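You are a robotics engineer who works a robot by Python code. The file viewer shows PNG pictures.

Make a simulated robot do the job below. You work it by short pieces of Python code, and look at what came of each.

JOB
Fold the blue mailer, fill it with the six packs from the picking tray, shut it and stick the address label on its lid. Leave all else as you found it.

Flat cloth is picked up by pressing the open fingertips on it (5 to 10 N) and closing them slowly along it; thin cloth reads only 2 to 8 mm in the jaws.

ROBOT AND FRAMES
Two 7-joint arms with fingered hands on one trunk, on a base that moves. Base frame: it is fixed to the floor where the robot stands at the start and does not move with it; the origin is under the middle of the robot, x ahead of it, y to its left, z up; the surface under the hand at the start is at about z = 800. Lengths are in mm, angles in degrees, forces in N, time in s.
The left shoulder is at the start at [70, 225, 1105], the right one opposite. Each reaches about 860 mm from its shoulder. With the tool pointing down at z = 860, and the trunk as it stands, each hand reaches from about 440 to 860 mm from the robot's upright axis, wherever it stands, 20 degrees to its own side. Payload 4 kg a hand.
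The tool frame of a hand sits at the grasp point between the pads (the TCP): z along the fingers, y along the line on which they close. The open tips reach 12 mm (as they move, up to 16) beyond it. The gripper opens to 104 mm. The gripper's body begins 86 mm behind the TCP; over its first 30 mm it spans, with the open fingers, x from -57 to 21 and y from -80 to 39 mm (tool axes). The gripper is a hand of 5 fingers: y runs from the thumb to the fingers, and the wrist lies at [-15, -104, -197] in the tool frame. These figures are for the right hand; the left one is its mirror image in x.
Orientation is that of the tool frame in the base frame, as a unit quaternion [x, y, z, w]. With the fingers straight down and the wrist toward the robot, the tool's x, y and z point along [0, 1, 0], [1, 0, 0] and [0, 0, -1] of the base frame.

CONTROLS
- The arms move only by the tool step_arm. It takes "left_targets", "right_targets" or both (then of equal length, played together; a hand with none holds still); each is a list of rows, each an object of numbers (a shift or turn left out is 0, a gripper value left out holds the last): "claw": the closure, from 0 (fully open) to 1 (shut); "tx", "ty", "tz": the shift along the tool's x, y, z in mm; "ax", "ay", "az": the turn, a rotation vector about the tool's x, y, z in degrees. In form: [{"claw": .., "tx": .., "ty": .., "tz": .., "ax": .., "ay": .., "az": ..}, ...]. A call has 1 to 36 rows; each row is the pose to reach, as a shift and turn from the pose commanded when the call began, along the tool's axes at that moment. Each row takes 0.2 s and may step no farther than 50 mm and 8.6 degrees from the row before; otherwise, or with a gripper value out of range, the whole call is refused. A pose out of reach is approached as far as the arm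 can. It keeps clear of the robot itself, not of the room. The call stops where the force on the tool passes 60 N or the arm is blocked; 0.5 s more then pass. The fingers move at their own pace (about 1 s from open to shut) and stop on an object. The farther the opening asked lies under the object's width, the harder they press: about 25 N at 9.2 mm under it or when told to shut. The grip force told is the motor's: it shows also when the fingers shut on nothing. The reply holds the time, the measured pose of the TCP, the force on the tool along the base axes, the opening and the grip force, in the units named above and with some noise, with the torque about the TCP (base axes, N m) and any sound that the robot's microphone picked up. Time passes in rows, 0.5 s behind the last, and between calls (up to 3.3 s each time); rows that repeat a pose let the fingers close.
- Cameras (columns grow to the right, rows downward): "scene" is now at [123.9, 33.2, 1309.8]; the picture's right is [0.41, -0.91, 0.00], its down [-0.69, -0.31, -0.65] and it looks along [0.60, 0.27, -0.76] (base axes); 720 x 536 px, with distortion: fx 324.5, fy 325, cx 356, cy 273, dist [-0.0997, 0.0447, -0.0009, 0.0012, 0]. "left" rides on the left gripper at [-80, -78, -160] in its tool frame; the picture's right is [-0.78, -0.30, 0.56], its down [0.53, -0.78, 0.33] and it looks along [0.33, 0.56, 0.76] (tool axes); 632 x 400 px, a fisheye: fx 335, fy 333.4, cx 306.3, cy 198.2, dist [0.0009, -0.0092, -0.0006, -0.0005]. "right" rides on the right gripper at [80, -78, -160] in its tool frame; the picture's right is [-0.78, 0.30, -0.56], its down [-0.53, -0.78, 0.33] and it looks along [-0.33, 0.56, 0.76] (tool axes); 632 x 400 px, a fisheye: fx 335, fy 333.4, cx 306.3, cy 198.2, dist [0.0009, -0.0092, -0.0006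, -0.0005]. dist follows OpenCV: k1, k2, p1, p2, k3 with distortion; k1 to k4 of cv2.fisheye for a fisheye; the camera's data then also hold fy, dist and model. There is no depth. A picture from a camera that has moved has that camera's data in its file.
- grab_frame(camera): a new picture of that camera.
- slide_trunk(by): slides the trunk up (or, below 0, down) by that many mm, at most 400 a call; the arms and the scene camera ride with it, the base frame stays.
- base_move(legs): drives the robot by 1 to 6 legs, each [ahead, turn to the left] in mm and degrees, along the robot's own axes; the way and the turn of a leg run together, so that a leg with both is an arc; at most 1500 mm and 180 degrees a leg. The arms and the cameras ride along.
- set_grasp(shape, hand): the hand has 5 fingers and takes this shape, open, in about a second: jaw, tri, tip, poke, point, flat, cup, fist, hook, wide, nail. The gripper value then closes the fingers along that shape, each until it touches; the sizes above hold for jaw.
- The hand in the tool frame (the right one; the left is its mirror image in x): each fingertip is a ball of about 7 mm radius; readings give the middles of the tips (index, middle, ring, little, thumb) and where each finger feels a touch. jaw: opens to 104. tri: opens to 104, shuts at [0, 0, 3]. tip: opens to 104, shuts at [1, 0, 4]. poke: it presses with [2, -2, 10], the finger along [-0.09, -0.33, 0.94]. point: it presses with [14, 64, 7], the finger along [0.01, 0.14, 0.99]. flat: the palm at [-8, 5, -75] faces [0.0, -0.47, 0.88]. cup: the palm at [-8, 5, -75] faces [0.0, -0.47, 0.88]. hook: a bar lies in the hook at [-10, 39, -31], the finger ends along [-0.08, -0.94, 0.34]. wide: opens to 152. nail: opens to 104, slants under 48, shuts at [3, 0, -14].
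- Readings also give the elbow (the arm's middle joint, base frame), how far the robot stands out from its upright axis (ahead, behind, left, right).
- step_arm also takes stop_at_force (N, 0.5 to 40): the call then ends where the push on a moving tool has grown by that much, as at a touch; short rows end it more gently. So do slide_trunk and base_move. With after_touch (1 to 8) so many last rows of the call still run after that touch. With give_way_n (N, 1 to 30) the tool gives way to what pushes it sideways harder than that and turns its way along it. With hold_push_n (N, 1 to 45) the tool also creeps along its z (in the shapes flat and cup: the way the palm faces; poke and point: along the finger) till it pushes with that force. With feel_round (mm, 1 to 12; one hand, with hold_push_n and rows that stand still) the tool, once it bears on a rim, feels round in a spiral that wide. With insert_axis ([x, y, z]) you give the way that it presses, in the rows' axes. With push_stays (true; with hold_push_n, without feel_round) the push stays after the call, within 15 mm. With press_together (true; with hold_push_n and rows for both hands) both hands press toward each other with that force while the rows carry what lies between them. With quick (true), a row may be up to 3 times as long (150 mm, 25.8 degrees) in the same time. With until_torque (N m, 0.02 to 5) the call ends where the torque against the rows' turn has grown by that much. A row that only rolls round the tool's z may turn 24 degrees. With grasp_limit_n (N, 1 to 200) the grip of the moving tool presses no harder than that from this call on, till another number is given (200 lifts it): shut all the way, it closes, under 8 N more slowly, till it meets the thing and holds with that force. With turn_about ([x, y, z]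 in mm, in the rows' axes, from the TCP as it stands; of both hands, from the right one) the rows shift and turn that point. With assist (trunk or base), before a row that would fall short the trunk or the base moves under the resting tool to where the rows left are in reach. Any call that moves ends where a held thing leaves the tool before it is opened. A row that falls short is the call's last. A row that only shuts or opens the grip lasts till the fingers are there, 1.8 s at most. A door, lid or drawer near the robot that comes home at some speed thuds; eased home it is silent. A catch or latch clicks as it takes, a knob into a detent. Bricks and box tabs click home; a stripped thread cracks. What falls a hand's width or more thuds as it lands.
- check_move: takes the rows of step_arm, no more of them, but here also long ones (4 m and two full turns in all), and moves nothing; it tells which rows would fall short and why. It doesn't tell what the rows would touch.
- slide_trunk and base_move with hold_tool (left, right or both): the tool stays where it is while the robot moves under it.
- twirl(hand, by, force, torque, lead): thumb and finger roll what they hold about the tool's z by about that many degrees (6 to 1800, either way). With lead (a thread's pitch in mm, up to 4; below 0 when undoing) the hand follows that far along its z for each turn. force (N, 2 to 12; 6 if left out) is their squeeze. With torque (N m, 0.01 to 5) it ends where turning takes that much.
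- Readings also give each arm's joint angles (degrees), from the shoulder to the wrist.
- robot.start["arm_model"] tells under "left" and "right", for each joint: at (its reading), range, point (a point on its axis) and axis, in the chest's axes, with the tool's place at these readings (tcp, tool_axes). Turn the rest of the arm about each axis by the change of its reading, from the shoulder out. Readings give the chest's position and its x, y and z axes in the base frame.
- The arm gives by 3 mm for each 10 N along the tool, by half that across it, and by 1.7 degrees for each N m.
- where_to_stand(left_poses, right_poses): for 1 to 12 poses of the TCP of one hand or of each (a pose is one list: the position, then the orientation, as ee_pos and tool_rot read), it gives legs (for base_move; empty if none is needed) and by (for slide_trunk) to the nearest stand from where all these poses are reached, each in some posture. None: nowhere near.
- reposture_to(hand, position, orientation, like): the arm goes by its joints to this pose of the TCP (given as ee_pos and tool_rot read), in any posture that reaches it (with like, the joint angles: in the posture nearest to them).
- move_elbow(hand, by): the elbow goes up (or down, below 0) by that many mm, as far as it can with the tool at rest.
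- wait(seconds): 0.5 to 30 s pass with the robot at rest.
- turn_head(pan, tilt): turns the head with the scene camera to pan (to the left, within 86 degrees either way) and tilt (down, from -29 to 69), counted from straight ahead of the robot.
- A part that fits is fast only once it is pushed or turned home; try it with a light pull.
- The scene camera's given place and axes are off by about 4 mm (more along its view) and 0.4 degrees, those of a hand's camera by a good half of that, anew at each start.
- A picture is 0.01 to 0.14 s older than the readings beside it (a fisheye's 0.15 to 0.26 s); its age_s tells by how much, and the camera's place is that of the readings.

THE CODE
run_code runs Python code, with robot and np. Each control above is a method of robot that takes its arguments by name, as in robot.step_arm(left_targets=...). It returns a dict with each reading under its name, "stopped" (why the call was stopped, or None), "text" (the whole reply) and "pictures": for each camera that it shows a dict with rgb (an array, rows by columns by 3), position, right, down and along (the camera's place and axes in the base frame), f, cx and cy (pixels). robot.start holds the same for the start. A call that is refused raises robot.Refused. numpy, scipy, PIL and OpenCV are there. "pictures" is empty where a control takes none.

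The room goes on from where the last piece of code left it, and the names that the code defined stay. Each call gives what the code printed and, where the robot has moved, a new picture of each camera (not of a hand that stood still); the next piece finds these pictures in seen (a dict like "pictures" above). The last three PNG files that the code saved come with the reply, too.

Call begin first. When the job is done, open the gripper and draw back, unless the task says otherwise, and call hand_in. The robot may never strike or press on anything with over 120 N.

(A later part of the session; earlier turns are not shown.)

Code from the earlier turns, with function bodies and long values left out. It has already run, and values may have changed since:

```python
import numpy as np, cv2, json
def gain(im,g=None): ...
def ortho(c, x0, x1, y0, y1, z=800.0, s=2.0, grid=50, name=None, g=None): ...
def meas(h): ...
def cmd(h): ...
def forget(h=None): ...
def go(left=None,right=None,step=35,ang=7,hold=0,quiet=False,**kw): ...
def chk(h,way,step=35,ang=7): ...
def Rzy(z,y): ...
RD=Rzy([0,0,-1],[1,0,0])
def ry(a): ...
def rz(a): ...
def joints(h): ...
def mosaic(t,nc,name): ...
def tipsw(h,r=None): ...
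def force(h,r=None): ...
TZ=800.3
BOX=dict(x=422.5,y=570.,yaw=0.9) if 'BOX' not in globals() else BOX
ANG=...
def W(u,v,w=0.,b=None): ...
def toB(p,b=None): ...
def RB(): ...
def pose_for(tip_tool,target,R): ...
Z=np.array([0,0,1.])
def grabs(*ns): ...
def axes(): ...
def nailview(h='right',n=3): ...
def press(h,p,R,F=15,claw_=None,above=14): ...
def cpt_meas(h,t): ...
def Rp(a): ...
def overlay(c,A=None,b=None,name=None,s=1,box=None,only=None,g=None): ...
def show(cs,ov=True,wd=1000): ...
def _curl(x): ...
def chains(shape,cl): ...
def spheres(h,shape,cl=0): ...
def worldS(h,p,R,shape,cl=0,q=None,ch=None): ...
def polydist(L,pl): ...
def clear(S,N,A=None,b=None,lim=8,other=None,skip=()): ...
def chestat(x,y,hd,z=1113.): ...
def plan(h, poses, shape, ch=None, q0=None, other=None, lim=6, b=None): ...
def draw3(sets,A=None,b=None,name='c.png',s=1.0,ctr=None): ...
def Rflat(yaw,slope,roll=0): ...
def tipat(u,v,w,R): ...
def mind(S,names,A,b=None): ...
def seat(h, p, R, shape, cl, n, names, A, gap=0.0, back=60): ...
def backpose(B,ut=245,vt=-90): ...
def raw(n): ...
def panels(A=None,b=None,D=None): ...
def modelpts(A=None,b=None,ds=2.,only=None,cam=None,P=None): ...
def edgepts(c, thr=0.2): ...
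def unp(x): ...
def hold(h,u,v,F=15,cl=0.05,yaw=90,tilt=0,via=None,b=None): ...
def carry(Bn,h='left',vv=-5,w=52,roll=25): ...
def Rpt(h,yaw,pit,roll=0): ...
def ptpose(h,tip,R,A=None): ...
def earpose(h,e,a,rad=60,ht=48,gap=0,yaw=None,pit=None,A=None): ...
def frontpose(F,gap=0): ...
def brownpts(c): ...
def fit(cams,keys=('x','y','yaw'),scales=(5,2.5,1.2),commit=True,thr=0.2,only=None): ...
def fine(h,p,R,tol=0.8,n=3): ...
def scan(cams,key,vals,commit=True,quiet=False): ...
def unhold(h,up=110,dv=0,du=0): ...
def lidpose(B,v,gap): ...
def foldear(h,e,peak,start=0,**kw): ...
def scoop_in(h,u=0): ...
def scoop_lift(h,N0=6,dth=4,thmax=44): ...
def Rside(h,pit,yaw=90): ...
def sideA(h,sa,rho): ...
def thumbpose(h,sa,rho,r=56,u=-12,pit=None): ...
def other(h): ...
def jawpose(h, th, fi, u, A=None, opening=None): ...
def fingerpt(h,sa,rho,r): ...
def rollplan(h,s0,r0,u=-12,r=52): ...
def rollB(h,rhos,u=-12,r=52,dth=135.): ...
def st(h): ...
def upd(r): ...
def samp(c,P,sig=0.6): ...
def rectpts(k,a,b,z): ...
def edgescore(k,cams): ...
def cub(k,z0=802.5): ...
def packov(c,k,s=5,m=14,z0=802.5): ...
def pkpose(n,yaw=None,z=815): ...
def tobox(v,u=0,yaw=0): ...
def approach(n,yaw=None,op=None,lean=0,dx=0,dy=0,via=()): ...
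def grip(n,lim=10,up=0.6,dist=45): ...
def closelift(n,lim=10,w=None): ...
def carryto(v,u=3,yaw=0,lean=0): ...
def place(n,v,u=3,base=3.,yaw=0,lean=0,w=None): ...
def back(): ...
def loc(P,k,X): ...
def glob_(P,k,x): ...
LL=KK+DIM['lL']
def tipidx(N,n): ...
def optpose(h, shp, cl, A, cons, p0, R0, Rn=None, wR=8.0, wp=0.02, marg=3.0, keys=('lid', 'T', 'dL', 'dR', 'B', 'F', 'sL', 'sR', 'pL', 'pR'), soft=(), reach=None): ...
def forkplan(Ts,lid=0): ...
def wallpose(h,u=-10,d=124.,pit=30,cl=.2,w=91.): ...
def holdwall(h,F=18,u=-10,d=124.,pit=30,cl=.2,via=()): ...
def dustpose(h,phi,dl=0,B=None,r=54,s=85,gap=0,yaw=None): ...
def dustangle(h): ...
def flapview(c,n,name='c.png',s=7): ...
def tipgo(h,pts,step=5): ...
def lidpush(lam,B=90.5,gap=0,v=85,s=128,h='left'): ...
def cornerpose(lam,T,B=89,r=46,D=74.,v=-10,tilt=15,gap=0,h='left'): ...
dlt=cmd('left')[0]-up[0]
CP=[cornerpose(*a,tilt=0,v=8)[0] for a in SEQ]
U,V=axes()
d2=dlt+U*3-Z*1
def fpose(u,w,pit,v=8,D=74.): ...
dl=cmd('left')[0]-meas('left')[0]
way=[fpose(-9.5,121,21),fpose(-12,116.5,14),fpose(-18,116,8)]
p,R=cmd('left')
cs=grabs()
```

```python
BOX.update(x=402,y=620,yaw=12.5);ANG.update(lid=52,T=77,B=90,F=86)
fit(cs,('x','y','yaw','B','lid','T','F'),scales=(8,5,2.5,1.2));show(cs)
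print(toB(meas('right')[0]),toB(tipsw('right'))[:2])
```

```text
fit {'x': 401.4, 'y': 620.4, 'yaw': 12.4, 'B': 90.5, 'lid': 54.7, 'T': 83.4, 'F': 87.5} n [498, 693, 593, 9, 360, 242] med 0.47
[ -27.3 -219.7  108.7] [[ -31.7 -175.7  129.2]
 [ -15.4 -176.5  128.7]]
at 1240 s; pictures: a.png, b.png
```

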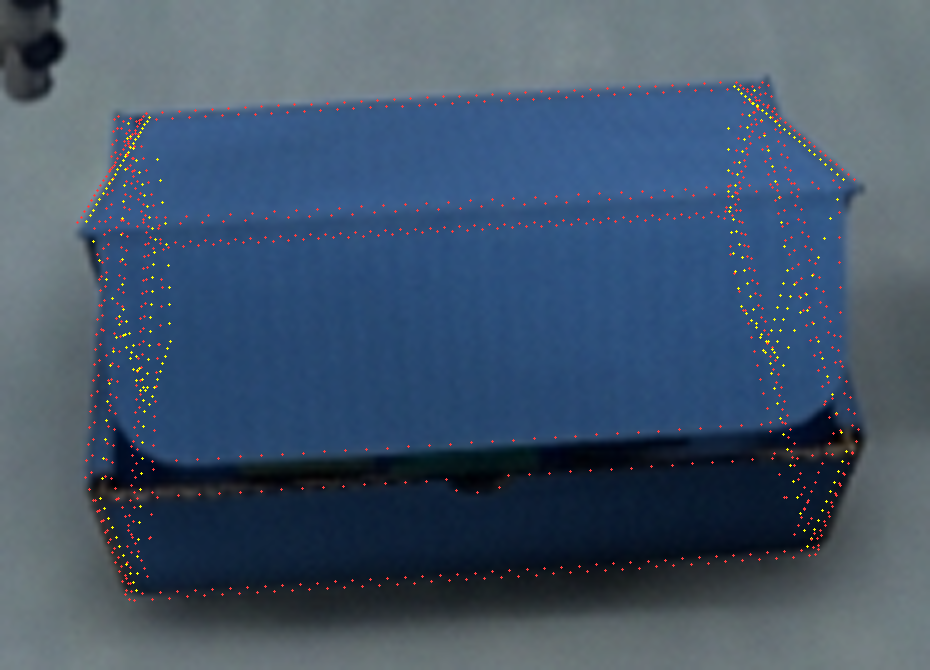

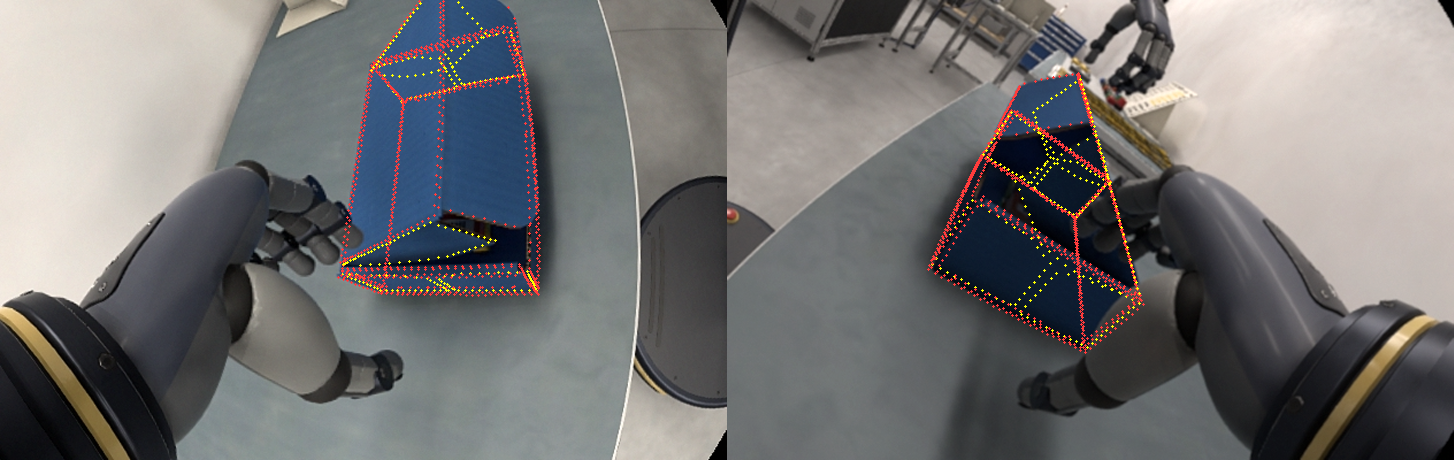

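```python
holdwall('right',F=20,u=-25,d=124.5)
SEQ=[(54.7,83.4,90.5),(57,91,90.5),(59,98,90.5),(61,102.5,90.5),(63,103,90.5),(65,102.5,90.5),(68,100.5,90.5),(70,99,90.5)]
CPs=[cornerpose(*a,tilt=0,v=8,r=44) for a in SEQ];CP=[c[0] for c in CPs]
for a,c in zip(SEQ,CPs): print(a,'s %.0f'%c[1],'tuck tip',c[2],'thumb',toB(c[0][0]+c[0][1].apply([0,-37.3,3])))
up=(CP[0][0]-CP[0][1].apply([0,0,30]),CP[0][1],CP[0][2],CP[0][3])
mid=(W(-30,90,230),RB()*rz(-30)*RD,CP[0][2])
forget('left');t=chk('left',[mid[:2],up[:2]]+[c[:2] for c in CP]);print(t[:50])
if 'every row' in t:
    go(left=[mid,up[:3]],step=25,hold=2,quiet=True,grasp_limit_n=30);print(fine('left',*up[:2]),joints('left'));st('left')
    cs=grabs();fit(cs,('x','y','yaw','lid','T','F','B'));show(cs)
```

```text
t=1245.8 stopped=stopped in row 9 (right hand): the force on the tool changed by as much as was asked; the commanded pose now lies on the row's line, as far along as the tool got
  right p=[411.6 450.5 865.1] F=[ 0.2 -0.1  1.6] w=83.7 g=0.0
  | right_touch: [[6.5, 46.5, 9.0], [-11.9, 46.7, 10.0], -, -, -]
  | right joints allow a turn about the tool's z of: [210.0, -120.0]
  | stopped in row 9 (right hand): the force on the tool changed by as much as was asked; the commanded pose now lies on the row's line, as far along as the tool got
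[ -32.6 -121.2   83.2  -16.2 -121.5   83.9  -25.6 -206.9   31. ] F [-0.1 -2.7 14.6] touch [0, 1] w 84.5 g 0.0 None []
(54.7, 83.4, 90.5) s 118 tuck tip [-96.4   0.  118. ] thumb [-84.9   8.  142.5]
(57, 91, 90.5) s 114 tuck tip [-90.3  -0.  105.3] thumb [-83.2   8.  131.5]
(59, 98, 90.5) s 110 tuck tip [-83.5  -0.   95.4] thumb [-80.6   8.  122.3]
(61, 102.5, 90.5) s 106 tuck tip [-78.8   0.   87.8] thumb [-78.9   8.  114.9]
(63, 103, 90.5) s 106 tuck tip [-78.4  -0.   82.1] thumb [-79.7   8.  109.2]
(65, 102.5, 90.5) s 106 tuck tip [-79.   -0.   76.7] thumb [-81.    8.  103.7]
(68, 100.5, 90.5) s 108 tuck tip [-81.    0.   68.9] thumb [-83.5   8.   95.8]
(70, 99, 90.5) s 109 tuck tip [-82.3  -0.   63.6] thumb [-85.1   8.   90.6]
every row is in reach
left fingertips at the last 
[-0.9  0.1 -0.4] [ 118.5   14.5 -104.9  129.9   65.8  -89.9  121.6]
[-15.2   2.3 183.5 -15.8  18.9 183.8 -89.9   7.2 172.3] F [ 0.1 -0.2 -0. ] touch [] w 59.2 g 0.0 None []
fit {'x': 404.2, 'y': 620.4, 'yaw': 13.0, 'lid': 54.2, 'T': 84.3, 'F': 85.8, 'B': 92.4} n [346, 759, 388, 7, 113, 529] med 0.49
at 1254 s; pictures: scene, right, left, a.png, b.png
```

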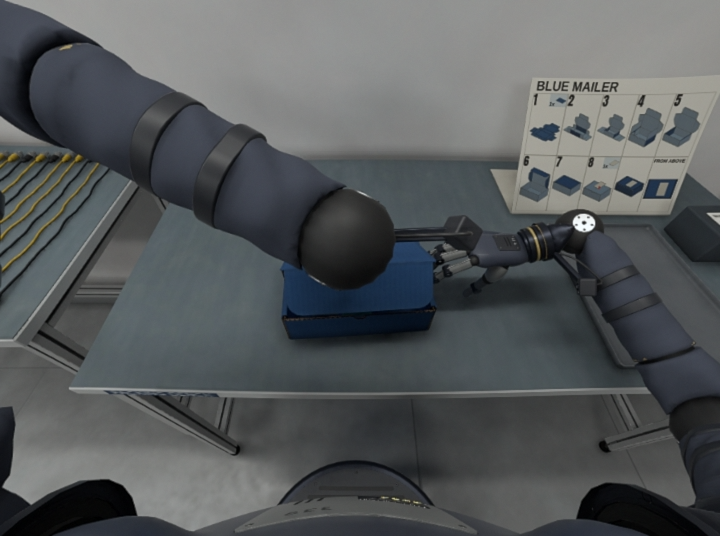

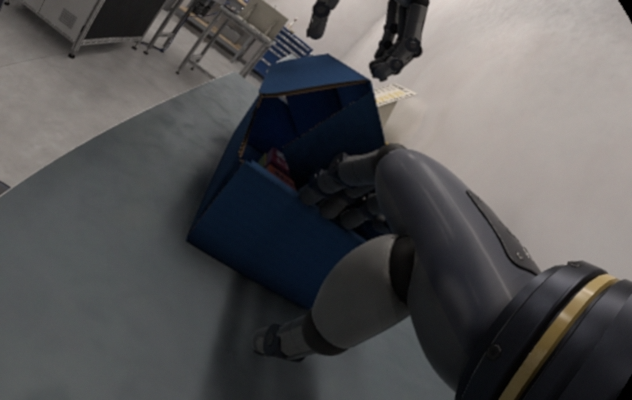

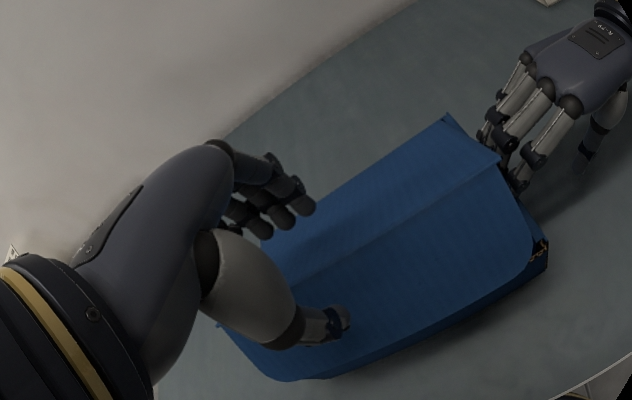

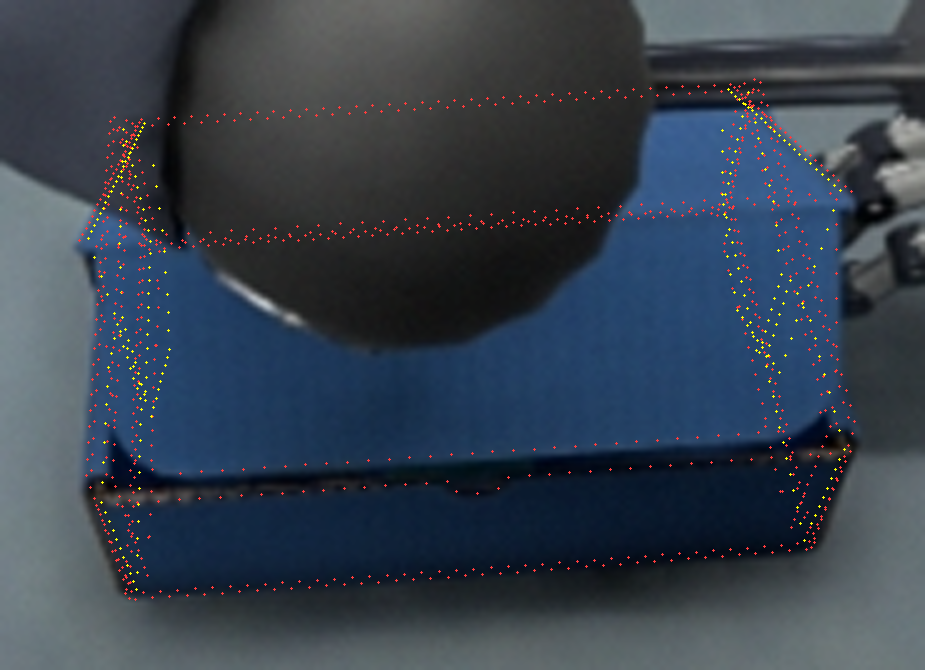

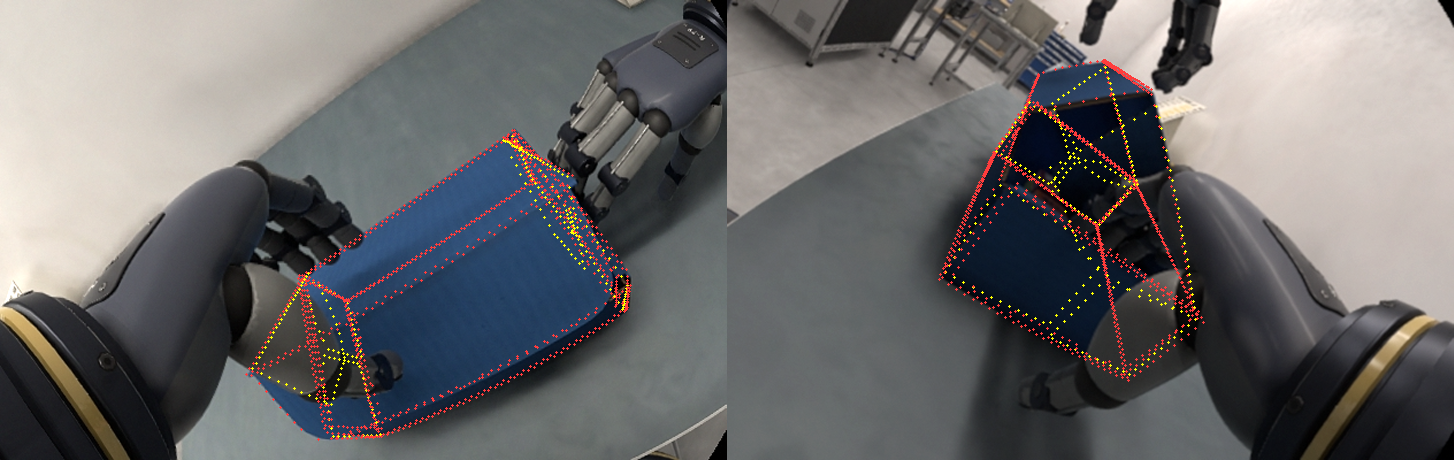

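```python
BOX.update(x=403,y=620.4,yaw=12.7);ANG.update(F=86.6,B=91)
dlt=cmd('left')[0]-meas('left')[0];print(dlt)
CPs=[cornerpose(*a,tilt=0,v=8,r=44) for a in SEQ];CP=[c[0] for c in CPs]
go(left=[(CP[0][0]+dlt,CP[0][1])],step=8,hold=1,quiet=True);st('left')
go(left=[(c[0]+dlt,c[1]) for c in CP[1:4]],step=4,ang=2.5,hold=3,quiet=True);st('left');print(toB(CP[3][0])-toB(meas('left')[0]))
ANG.update(lid=61,T=102);cs=grabs();fit(cs,('lid','T','F'));show(cs);print(toB(glob_(panels(),'T',[LL+70,0,0])),toB(glob_(panels(),'F',[-157.7,0,3])))
```

```text
[-3.6 -0.   1.3]
[-12.    3.6 155.  -12.5  20.2 155.3 -86.7   8.8 143.8] F [-0.3 -1.   0.9] touch [] w 59.2 g 0.1 None []
[ -8.8   2.7 137.7  -9.3  19.3 137.9 -81.6   7.9 115.9] F [-2.5 -0.8  0.8] touch [4] w 60.1 g 0.1 None []
[ 1.  -0.2 -0.9]
fit {'lid': 62.6, 'T': 97.9, 'F': 86.0} n [279, 1030, 383, 9, 426, 349] med 0.70
[-85.1  -0.   83.8] [-85.1   0.   78.4]
at 1257 s; pictures: scene, left, a.png, b.png
```

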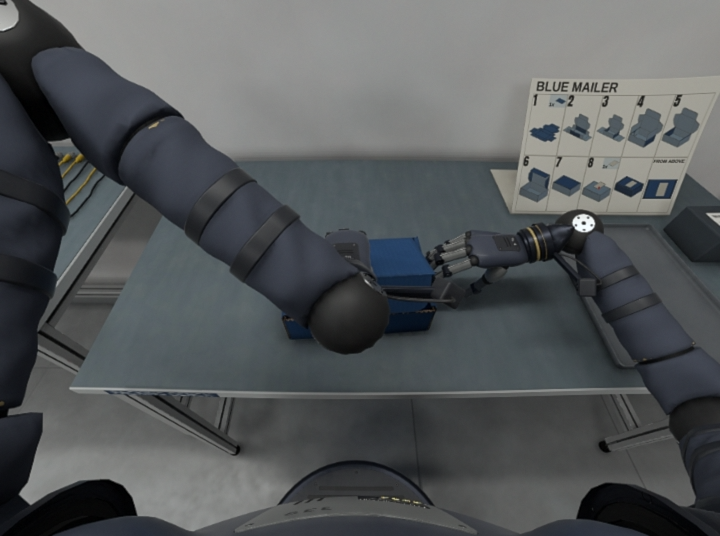

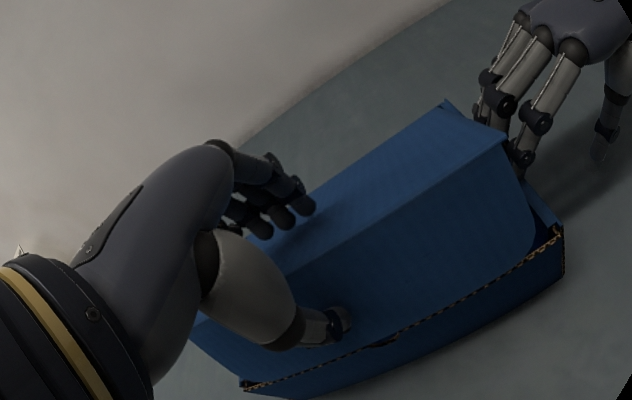

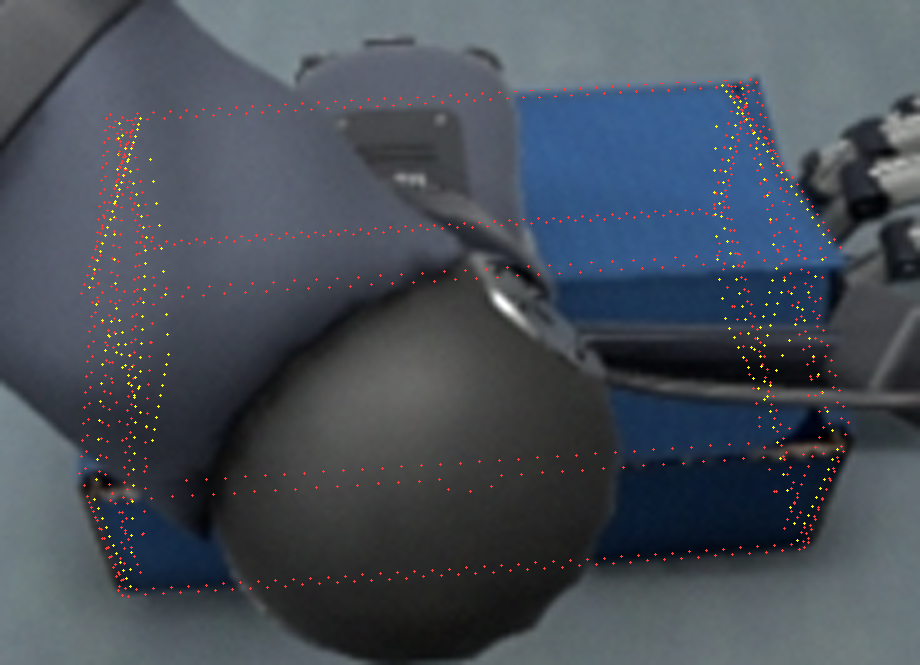

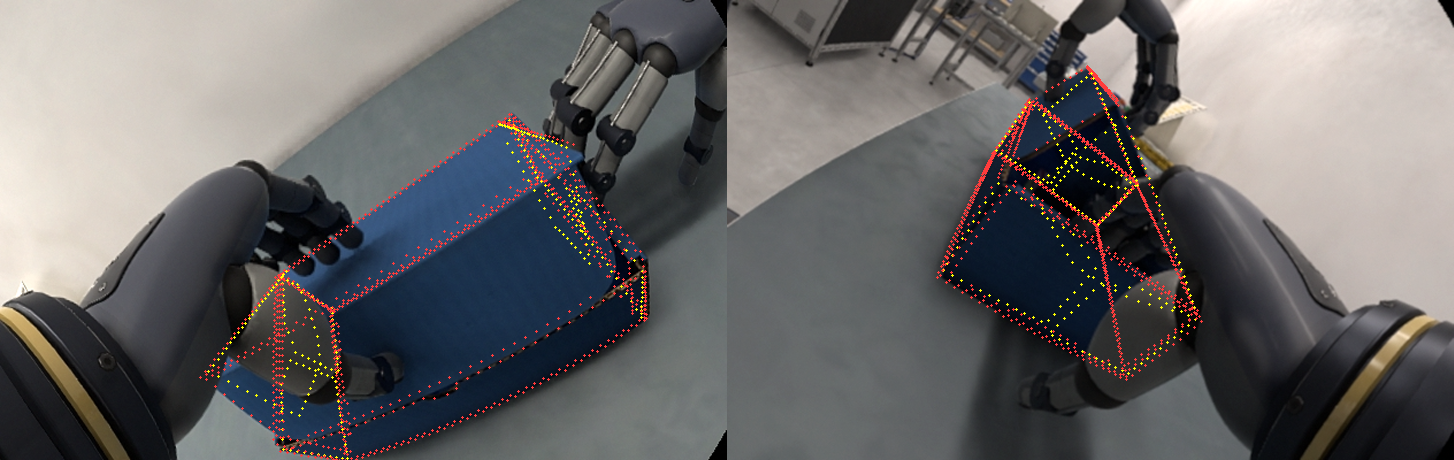

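```python
U,V=axes();p,R=cmd('left')
go(left=[(p+U*3.5+Z*0.5,R)],step=1.5,hold=3,quiet=True);st('left')
cs=grabs();mosaic([cv2.resize(gain(cs[1]['rgb'][200:400,220:600]),None,fx=3,fy=3,interpolation=cv2.INTER_CUBIC),cv2.resize(gain(cs[2]['rgb'][40:240,200:400]),None,fx=3,fy=3,interpolation=cv2.INTER_CUBIC)],2,'a.png')
```

```text
[ -6.    2.8 136.5  -6.5  19.4 136.7 -77.9   8.4 114.7] F [-3.1 -1.   1. ] touch [4] w 59.8 g 0.0 None []
at 1259 s; pictures: scene, a.png
```

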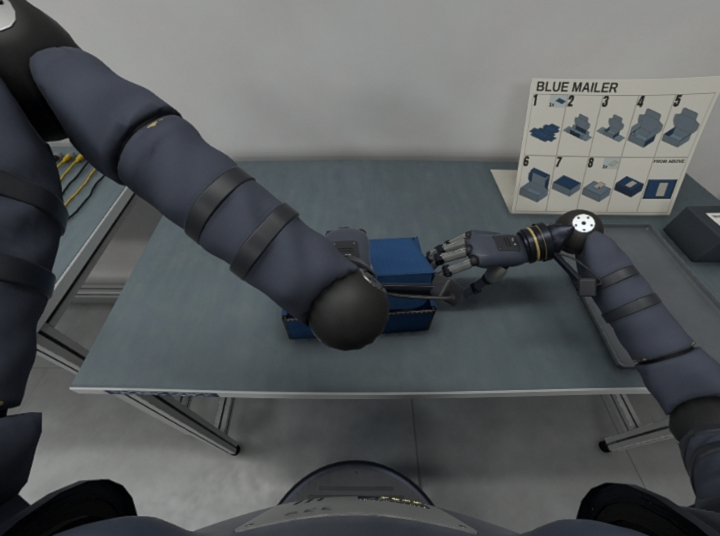

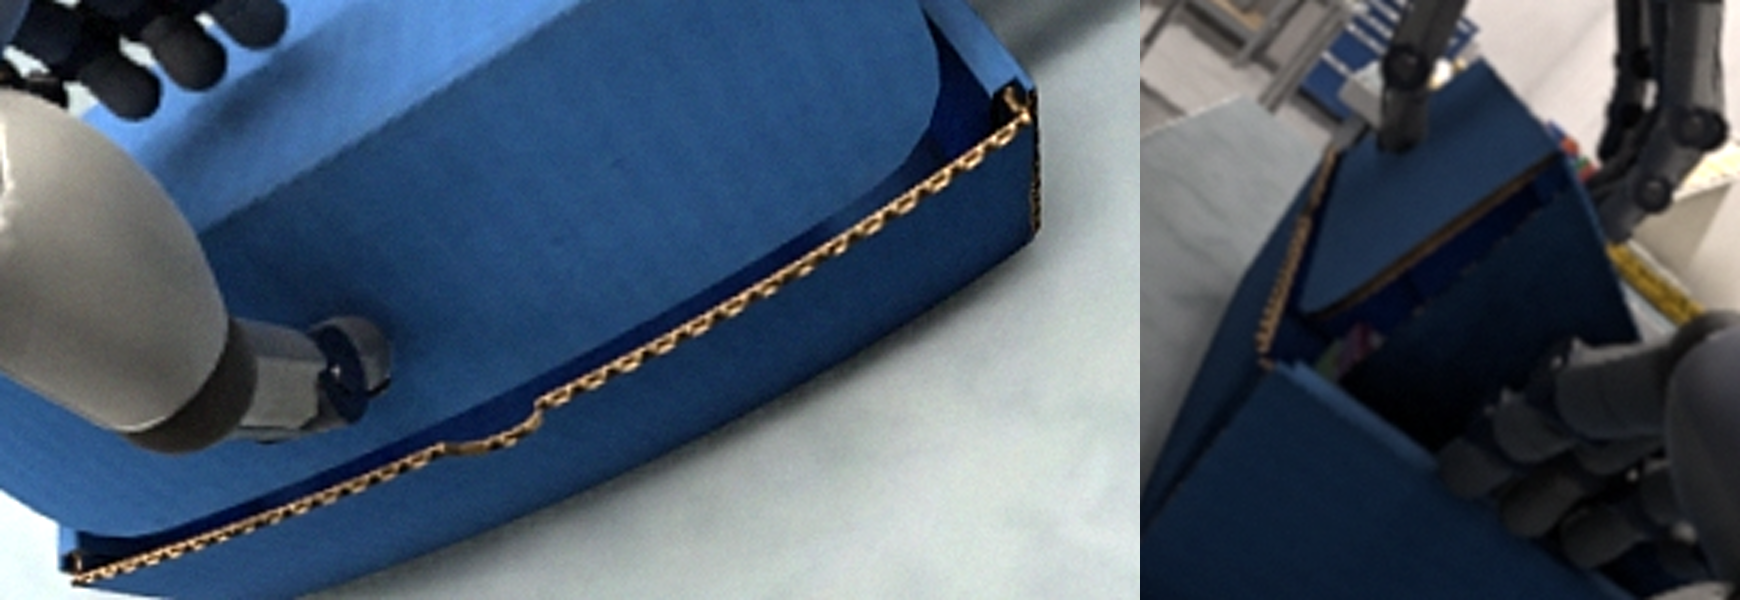

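```python
dl=cmd('left')[0]-meas('left')[0];print(dl)
for a in [(-9,129,19.5),(-13,123.5,21),(-13,117,14),(-19,112,6)]:
    w_=fpose(*a);r=go(left=[(w_[0]+dl,w_[1])],step=2.5,ang=2,hold=3,quiet=True);st('left')
    if r['stopped']:
        go(left=[(w_[0],w_[1])],step=2.5,ang=2,hold=3,quiet=True);st('left');dl=np.zeros(3)
    if force('left')[2]>7: break
cs=grabs();mosaic([cv2.resize(gain(c['rgb']),None,fx=1.25,fy=1.25,interpolation=cv2.INTER_CUBIC) for c in cs[1:]],2,'a.png')
```

```text
[-1.8 -0.   2.1]
[ -7.6   2.7 129.5  -8.2  19.3 129.6 -77.7   8.2 106.4] F [-3.1 -0.3  0.9] touch [4] w 58.7 g 0.1 None []
[-12.6   2.6 123.  -13.2  19.2 123.2 -82.1   8.9  96. ] F [-2.2  0.2  0.7] touch [4] w 62.4 g 0.1 None []
[-11.3   3.6 119.6 -11.8  20.2 119.8 -83.9   8.4 102. ] F [-0.8 -0.2  2.2] touch [1, 4] w 60.7 g 0.1 None []
[-16.2   2.8 114.  -16.   19.2 114.4 -91.4   8.7 106.7] F [2.8 0.  3.7] touch [1] w 61.2 g 0.1 None []
at 1266 s; pictures: scene, left, a.png
```

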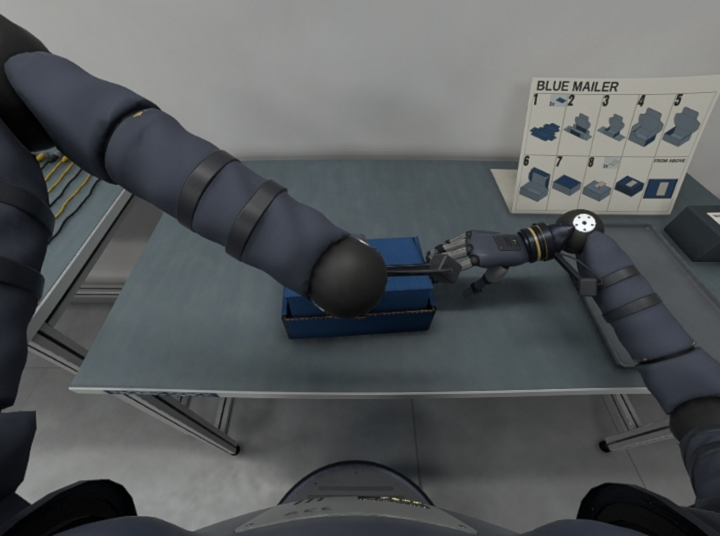

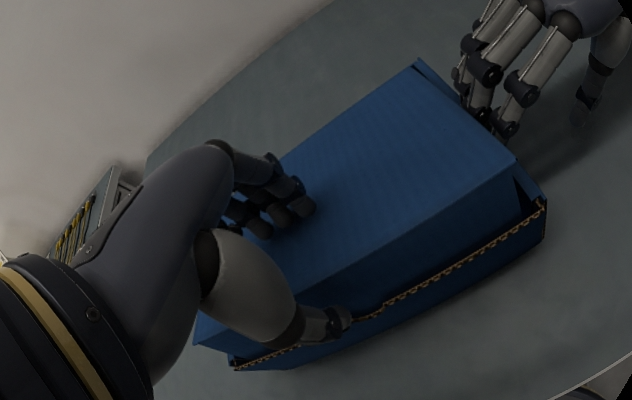

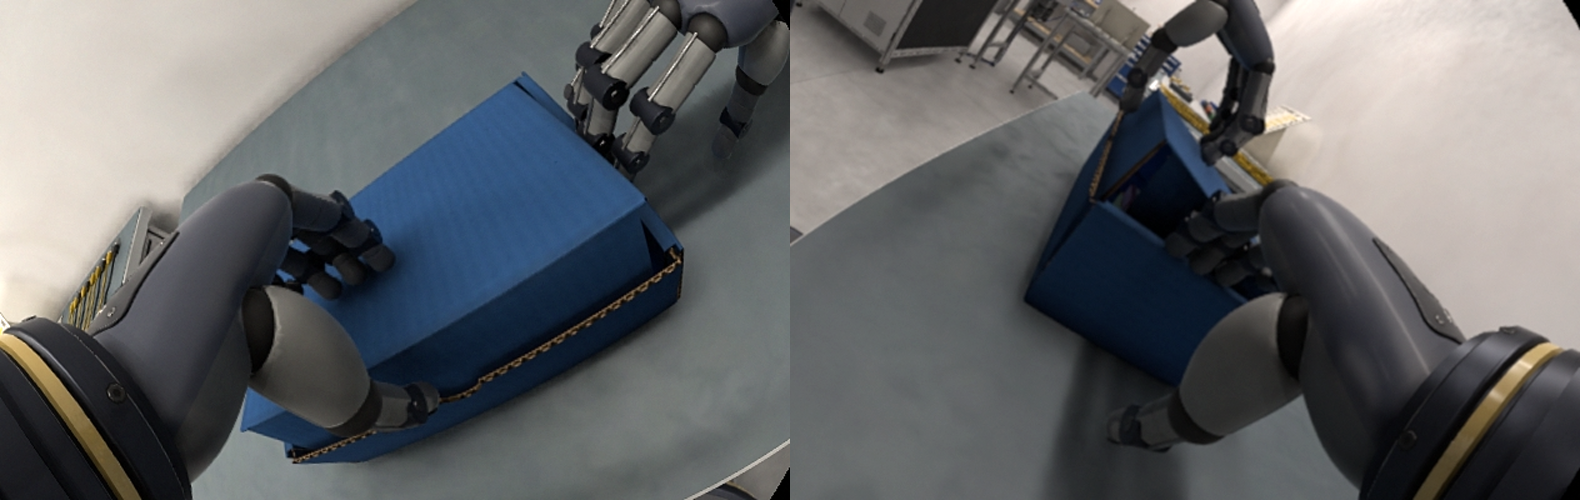

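```python
def release(h,out=70):
    forget(h);U,V=axes();s=1 if h=='left' else -1
    for i in range(12):
        p,R=cmd(h);go(**{h:[(p+Z*3,R)]},hold=2,quiet=True)
        if force(h)[2]<0.7: break
    print(i,toB(tipsw(h))[:2].ravel(),force(h));forget(h);p,R=cmd(h)
    go(**{h:[(p+Z*4+V*s*5,R),(p+Z*15+V*s*25,R),(p+Z*35+V*s*out,R)]},step=8,hold=2,quiet=True);forget(h)
release('right');st('left')
```

```text
5 [ -33.3 -123.8   87.5  -16.8 -121.7   89.4] [ 0.5 -2.3  0. ]
[-15.8   3.  110.7 -15.8  18.6 110.6 -91.1   8.9 104. ] F [0.8 0.1 0.7] touch [1] w 60.6 g 0.0 None []
at 1275 s; pictures: scene, right
```

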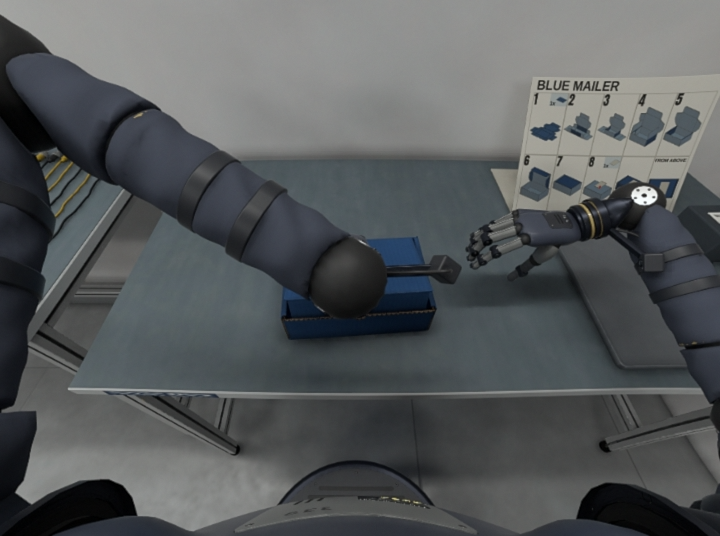

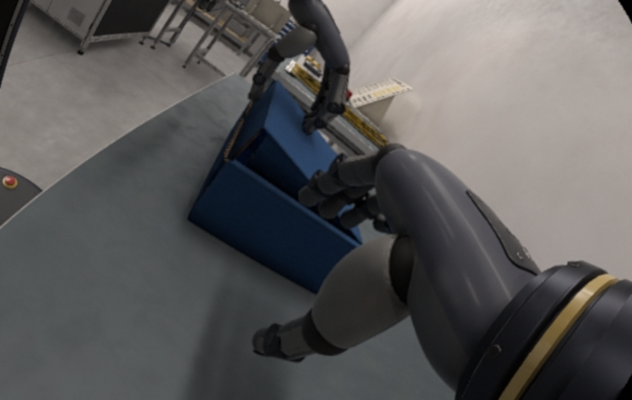

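```python
forget('left')
for a in [(-17,106,1),(-18,101,-4),(-18.5,97,-7),(-19,94,-9),(-19,91,-10),(-19,88.5,-11),(-19,86,-12),(-19,83.5,-12)]:
    w_=fpose(*a);r=go(left=[w_],step=2.5,ang=2,hold=3,quiet=True);st('left')
    if force('left')[2]>8: break
cs=grabs();mosaic([cv2.resize(gain(c['rgb']),None,fx=1.25,fy=1.25,interpolation=cv2.INTER_CUBIC) for c in cs[1:]],2,'a.png')
```

```text
[-16.8   3.2 107.1 -16.7  18.8 107.1 -92.4   9.1 106.8] F [ 0.1 -0.2  1.7] touch [1] w 61.0 g 0.1 None []
[-19.2   2.1 100.5 -19.2  17.7 100.4 -94.5   8.2 107. ] F [1.1 0.1 1.4] touch [1] w 60.7 g 0.1 None []
[-19.7   2.5  97.6 -20.7  19.2  99.3 -94.5   8.5 108. ] F [ 0.4 -0.2  1.3] touch [0] w 61.1 g 0.1 None []
[-20.7   1.1  96.8 -19.9  17.7  96.6 -94.1   7.4 108.7] F [0.4 0.5 1.5] touch [1] w 60.6 g 0.1 None []
[-21.8   1.3  92.1 -23.7  19.   93.8 -96.3   8.5 107.2] F [0.1 0.4 0.8] touch [0] w 60.5 g 0.1 None []
[-19.6   1.1  89.1 -21.4  18.8  90.9 -93.8   8.4 105.4] F [ 0.7 -0.4  1.1] touch [0] w 60.5 g 0.0 None []
[-21.9   0.8  88.5 -22.7  18.   88.8 -94.8   7.3 104.5] F [-0.1  0.   1.1] touch [0] w 60.4 g 0.1 None []
[-20.4   2.7  86.4 -21.3  19.9  86.7 -93.4   9.2 102.4] F [-0.6  0.3  1.2] touch [0] w 60.4 g 0.0 None []
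at 1284 s; pictures: scene, left, a.png
```

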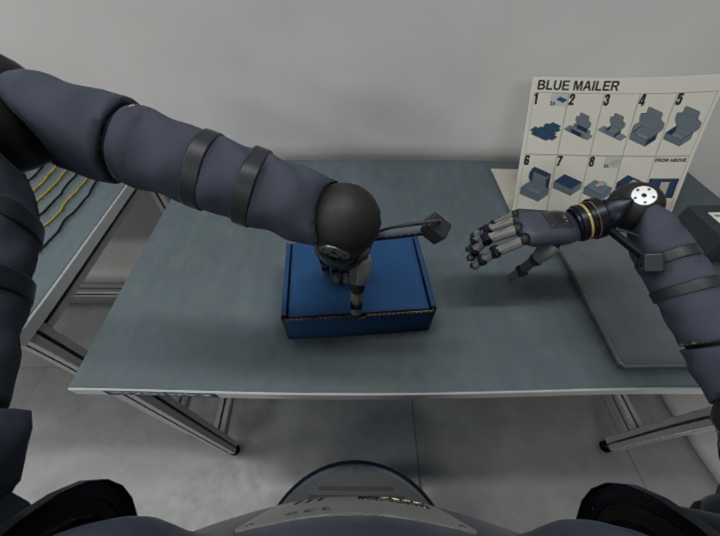

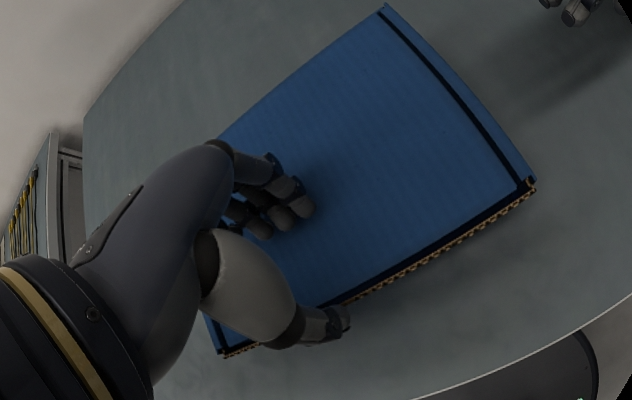

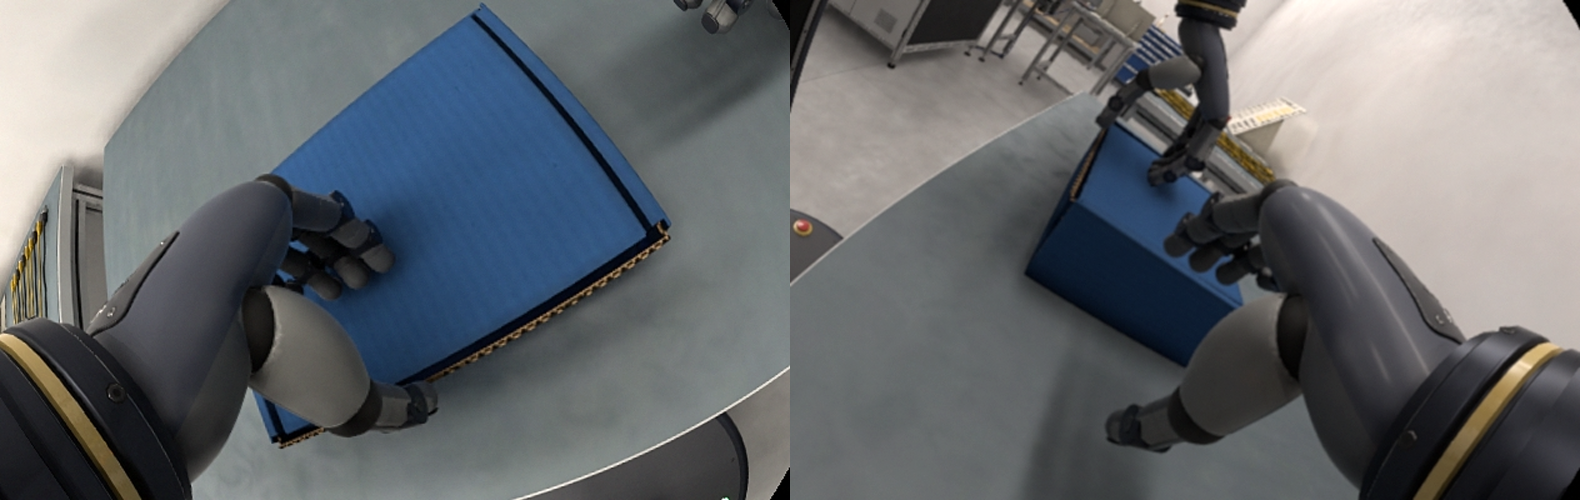

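```python
for i in range(5):
    p,R=cmd('left');r=go(left=[(p-Z*2,R)],step=2.5,hold=3,quiet=True);st('left')
    if force('left')[2]>5: break
cs=grabs();mosaic([cv2.resize(gain(c['rgb']),None,fx=1.25,fy=1.25,interpolation=cv2.INTER_CUBIC) for c in cs[1:]],2,'a.png')
```

```text
[-20.9   1.7  85.5 -21.8  18.9  85.7 -93.9   8.3 101.2] F [-0.2 -0.2  4.6] touch [0] w 59.8 g 0.1 None []
[-20.7   1.5  85.2 -21.5  18.7  85.4 -93.8   8.1 100.6] F [-0.5  0.6  8.5] touch [0, 1] w 60.1 g 0.2 None []
at 1286 s; pictures: scene, a.png
```

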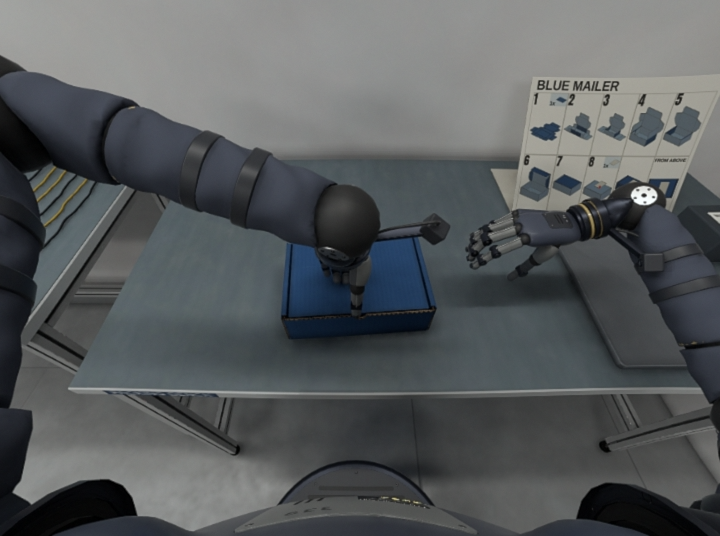

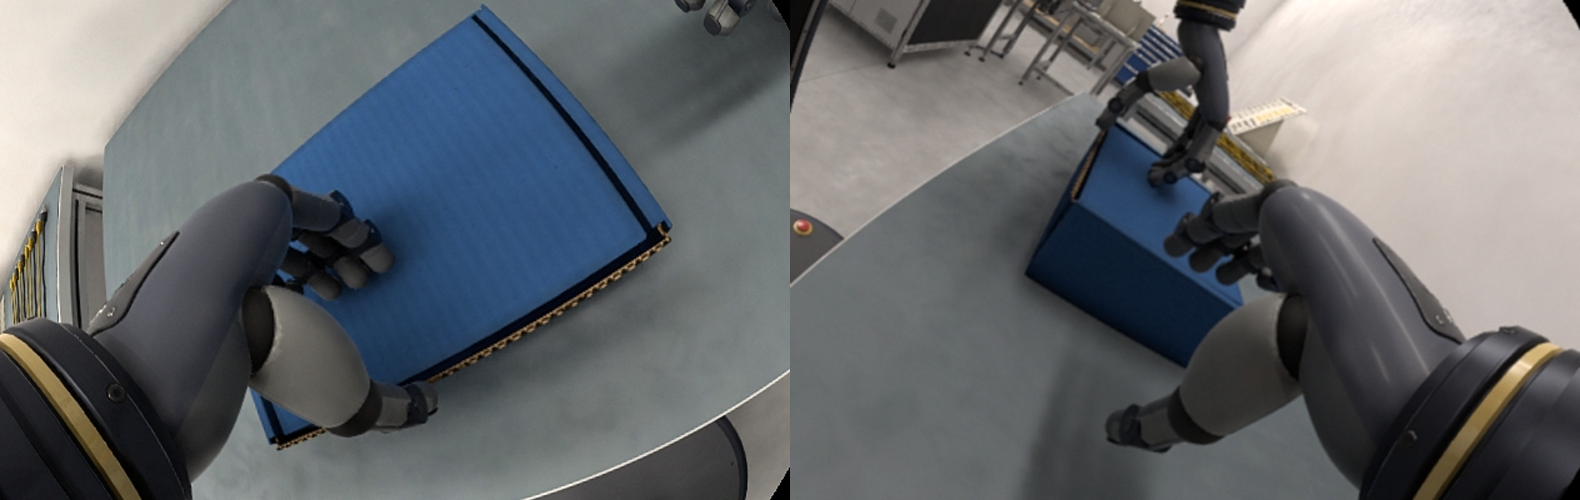

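```python
upd(robot.wait(seconds=8))
for i in range(8):
    p,R=cmd('left');r=go(left=[(p+Z*2,R)],step=2.5,hold=4,quiet=True);st('left')
cs=grabs();mosaic([cv2.resize(gain(c['rgb']),None,fx=1.25,fy=1.25,interpolation=cv2.INTER_CUBIC) for c in cs[1:]],2,'a.png')
```

```text
[-19.8   2.8  83.2 -21.4  19.9  85.1 -95.    8.7 100. ] F [-1.8  0.5  5.5] touch [0] w 61.0 g 0.0 None []
[-19.9   0.5  85.5 -20.2  18.1  87.3 -93.8   7.1 102.3] F [-1.4  0.5  4.4] touch [0] w 61.8 g 0.0 None []
[-20.1   2.2  84.4 -20.4  19.8  86.2 -93.9   8.5 101.5] F [-0.3  0.2  0. ] touch [] w 61.5 g 0.1 None []
[-20.8   1.8  87.2 -21.1  19.4  89.  -94.6   8.2 104.3] F [ 0.2 -0.2 -0.1] touch [] w 60.8 g 0.1 None []
[-18.5   3.2  89.4 -18.8  20.8  91.2 -92.4   9.5 106.5] F [-0.3 -0.1  0.1] touch [] w 60.8 g 0.0 None []
[-19.6   3.4  91.2 -19.9  21.   93.  -93.4   9.7 108.3] F [ 0.2 -0.1 -0.1] touch [] w 60.8 g 0.1 None []
[-20.    2.7  95.  -20.3  20.3  96.8 -93.8   9.  112.1] F [-0.   0.1  0. ] touch [] w 60.8 g 0.0 None []
[-19.4   2.7  95.7 -19.8  20.3  97.5 -93.3   9.  112.8] F [-0.2 -0.1 -0.2] touch [] w 60.8 g 0.0 None []
at 1303 s; pictures: scene, left, a.png
```

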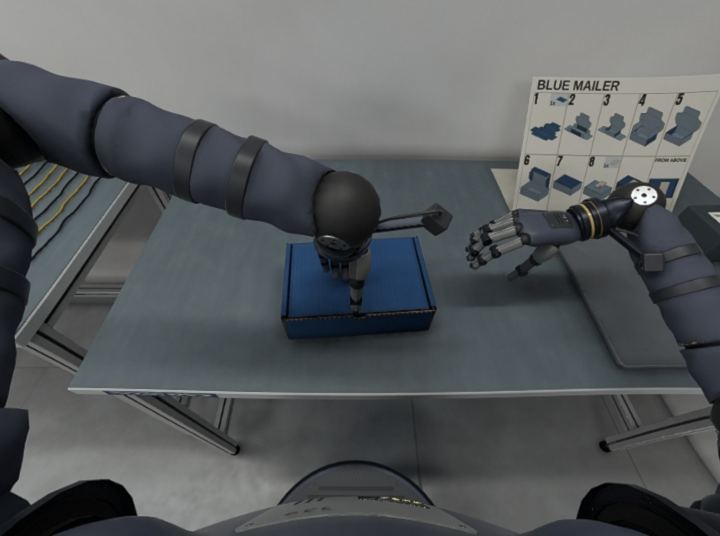

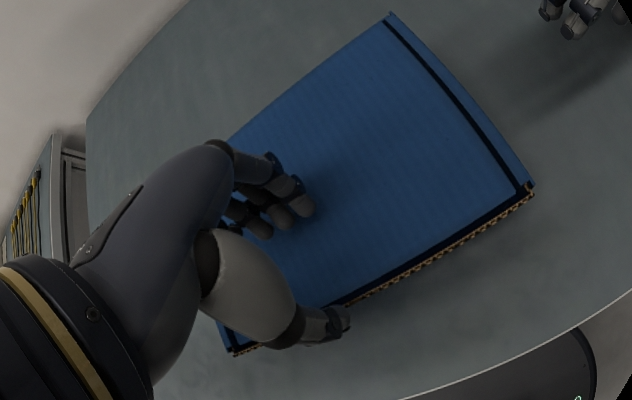

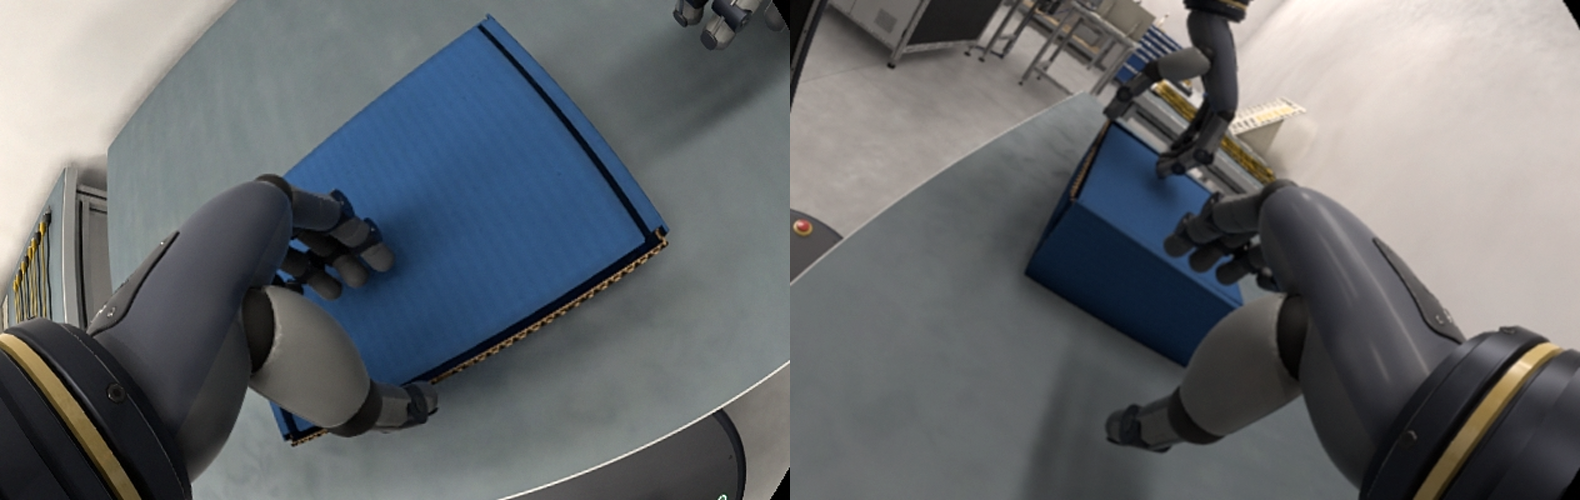

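```python
p,R=cmd('left');go(left=[(p+Z*50,R),(W(-30,190,150),RB()*rz(-80)*ry(-25)*RD)],step=20,hold=2,quiet=True)
ANG.update(lid=91,T=90,B=90.5,F=85);cs=grabs();fit(cs,('x','y','yaw','B','F','lid'),only=['base','F','B','lid','sL','sR','pL','pR']);show(cs)
mosaic([ortho(c,300,510,470,770,z=TZ+80,s=2.2) for c in cs[:2]],2,'c.png')
```

```text
fit {'x': 403.4, 'y': 619.5, 'yaw': 12.5, 'B': 92.4, 'F': 86.0, 'lid': 90.3} n [613, 489, 329, 26, 544, 266] med 0.39
at 1307 s; pictures: scene, left, a.png, b.png, c.png
```

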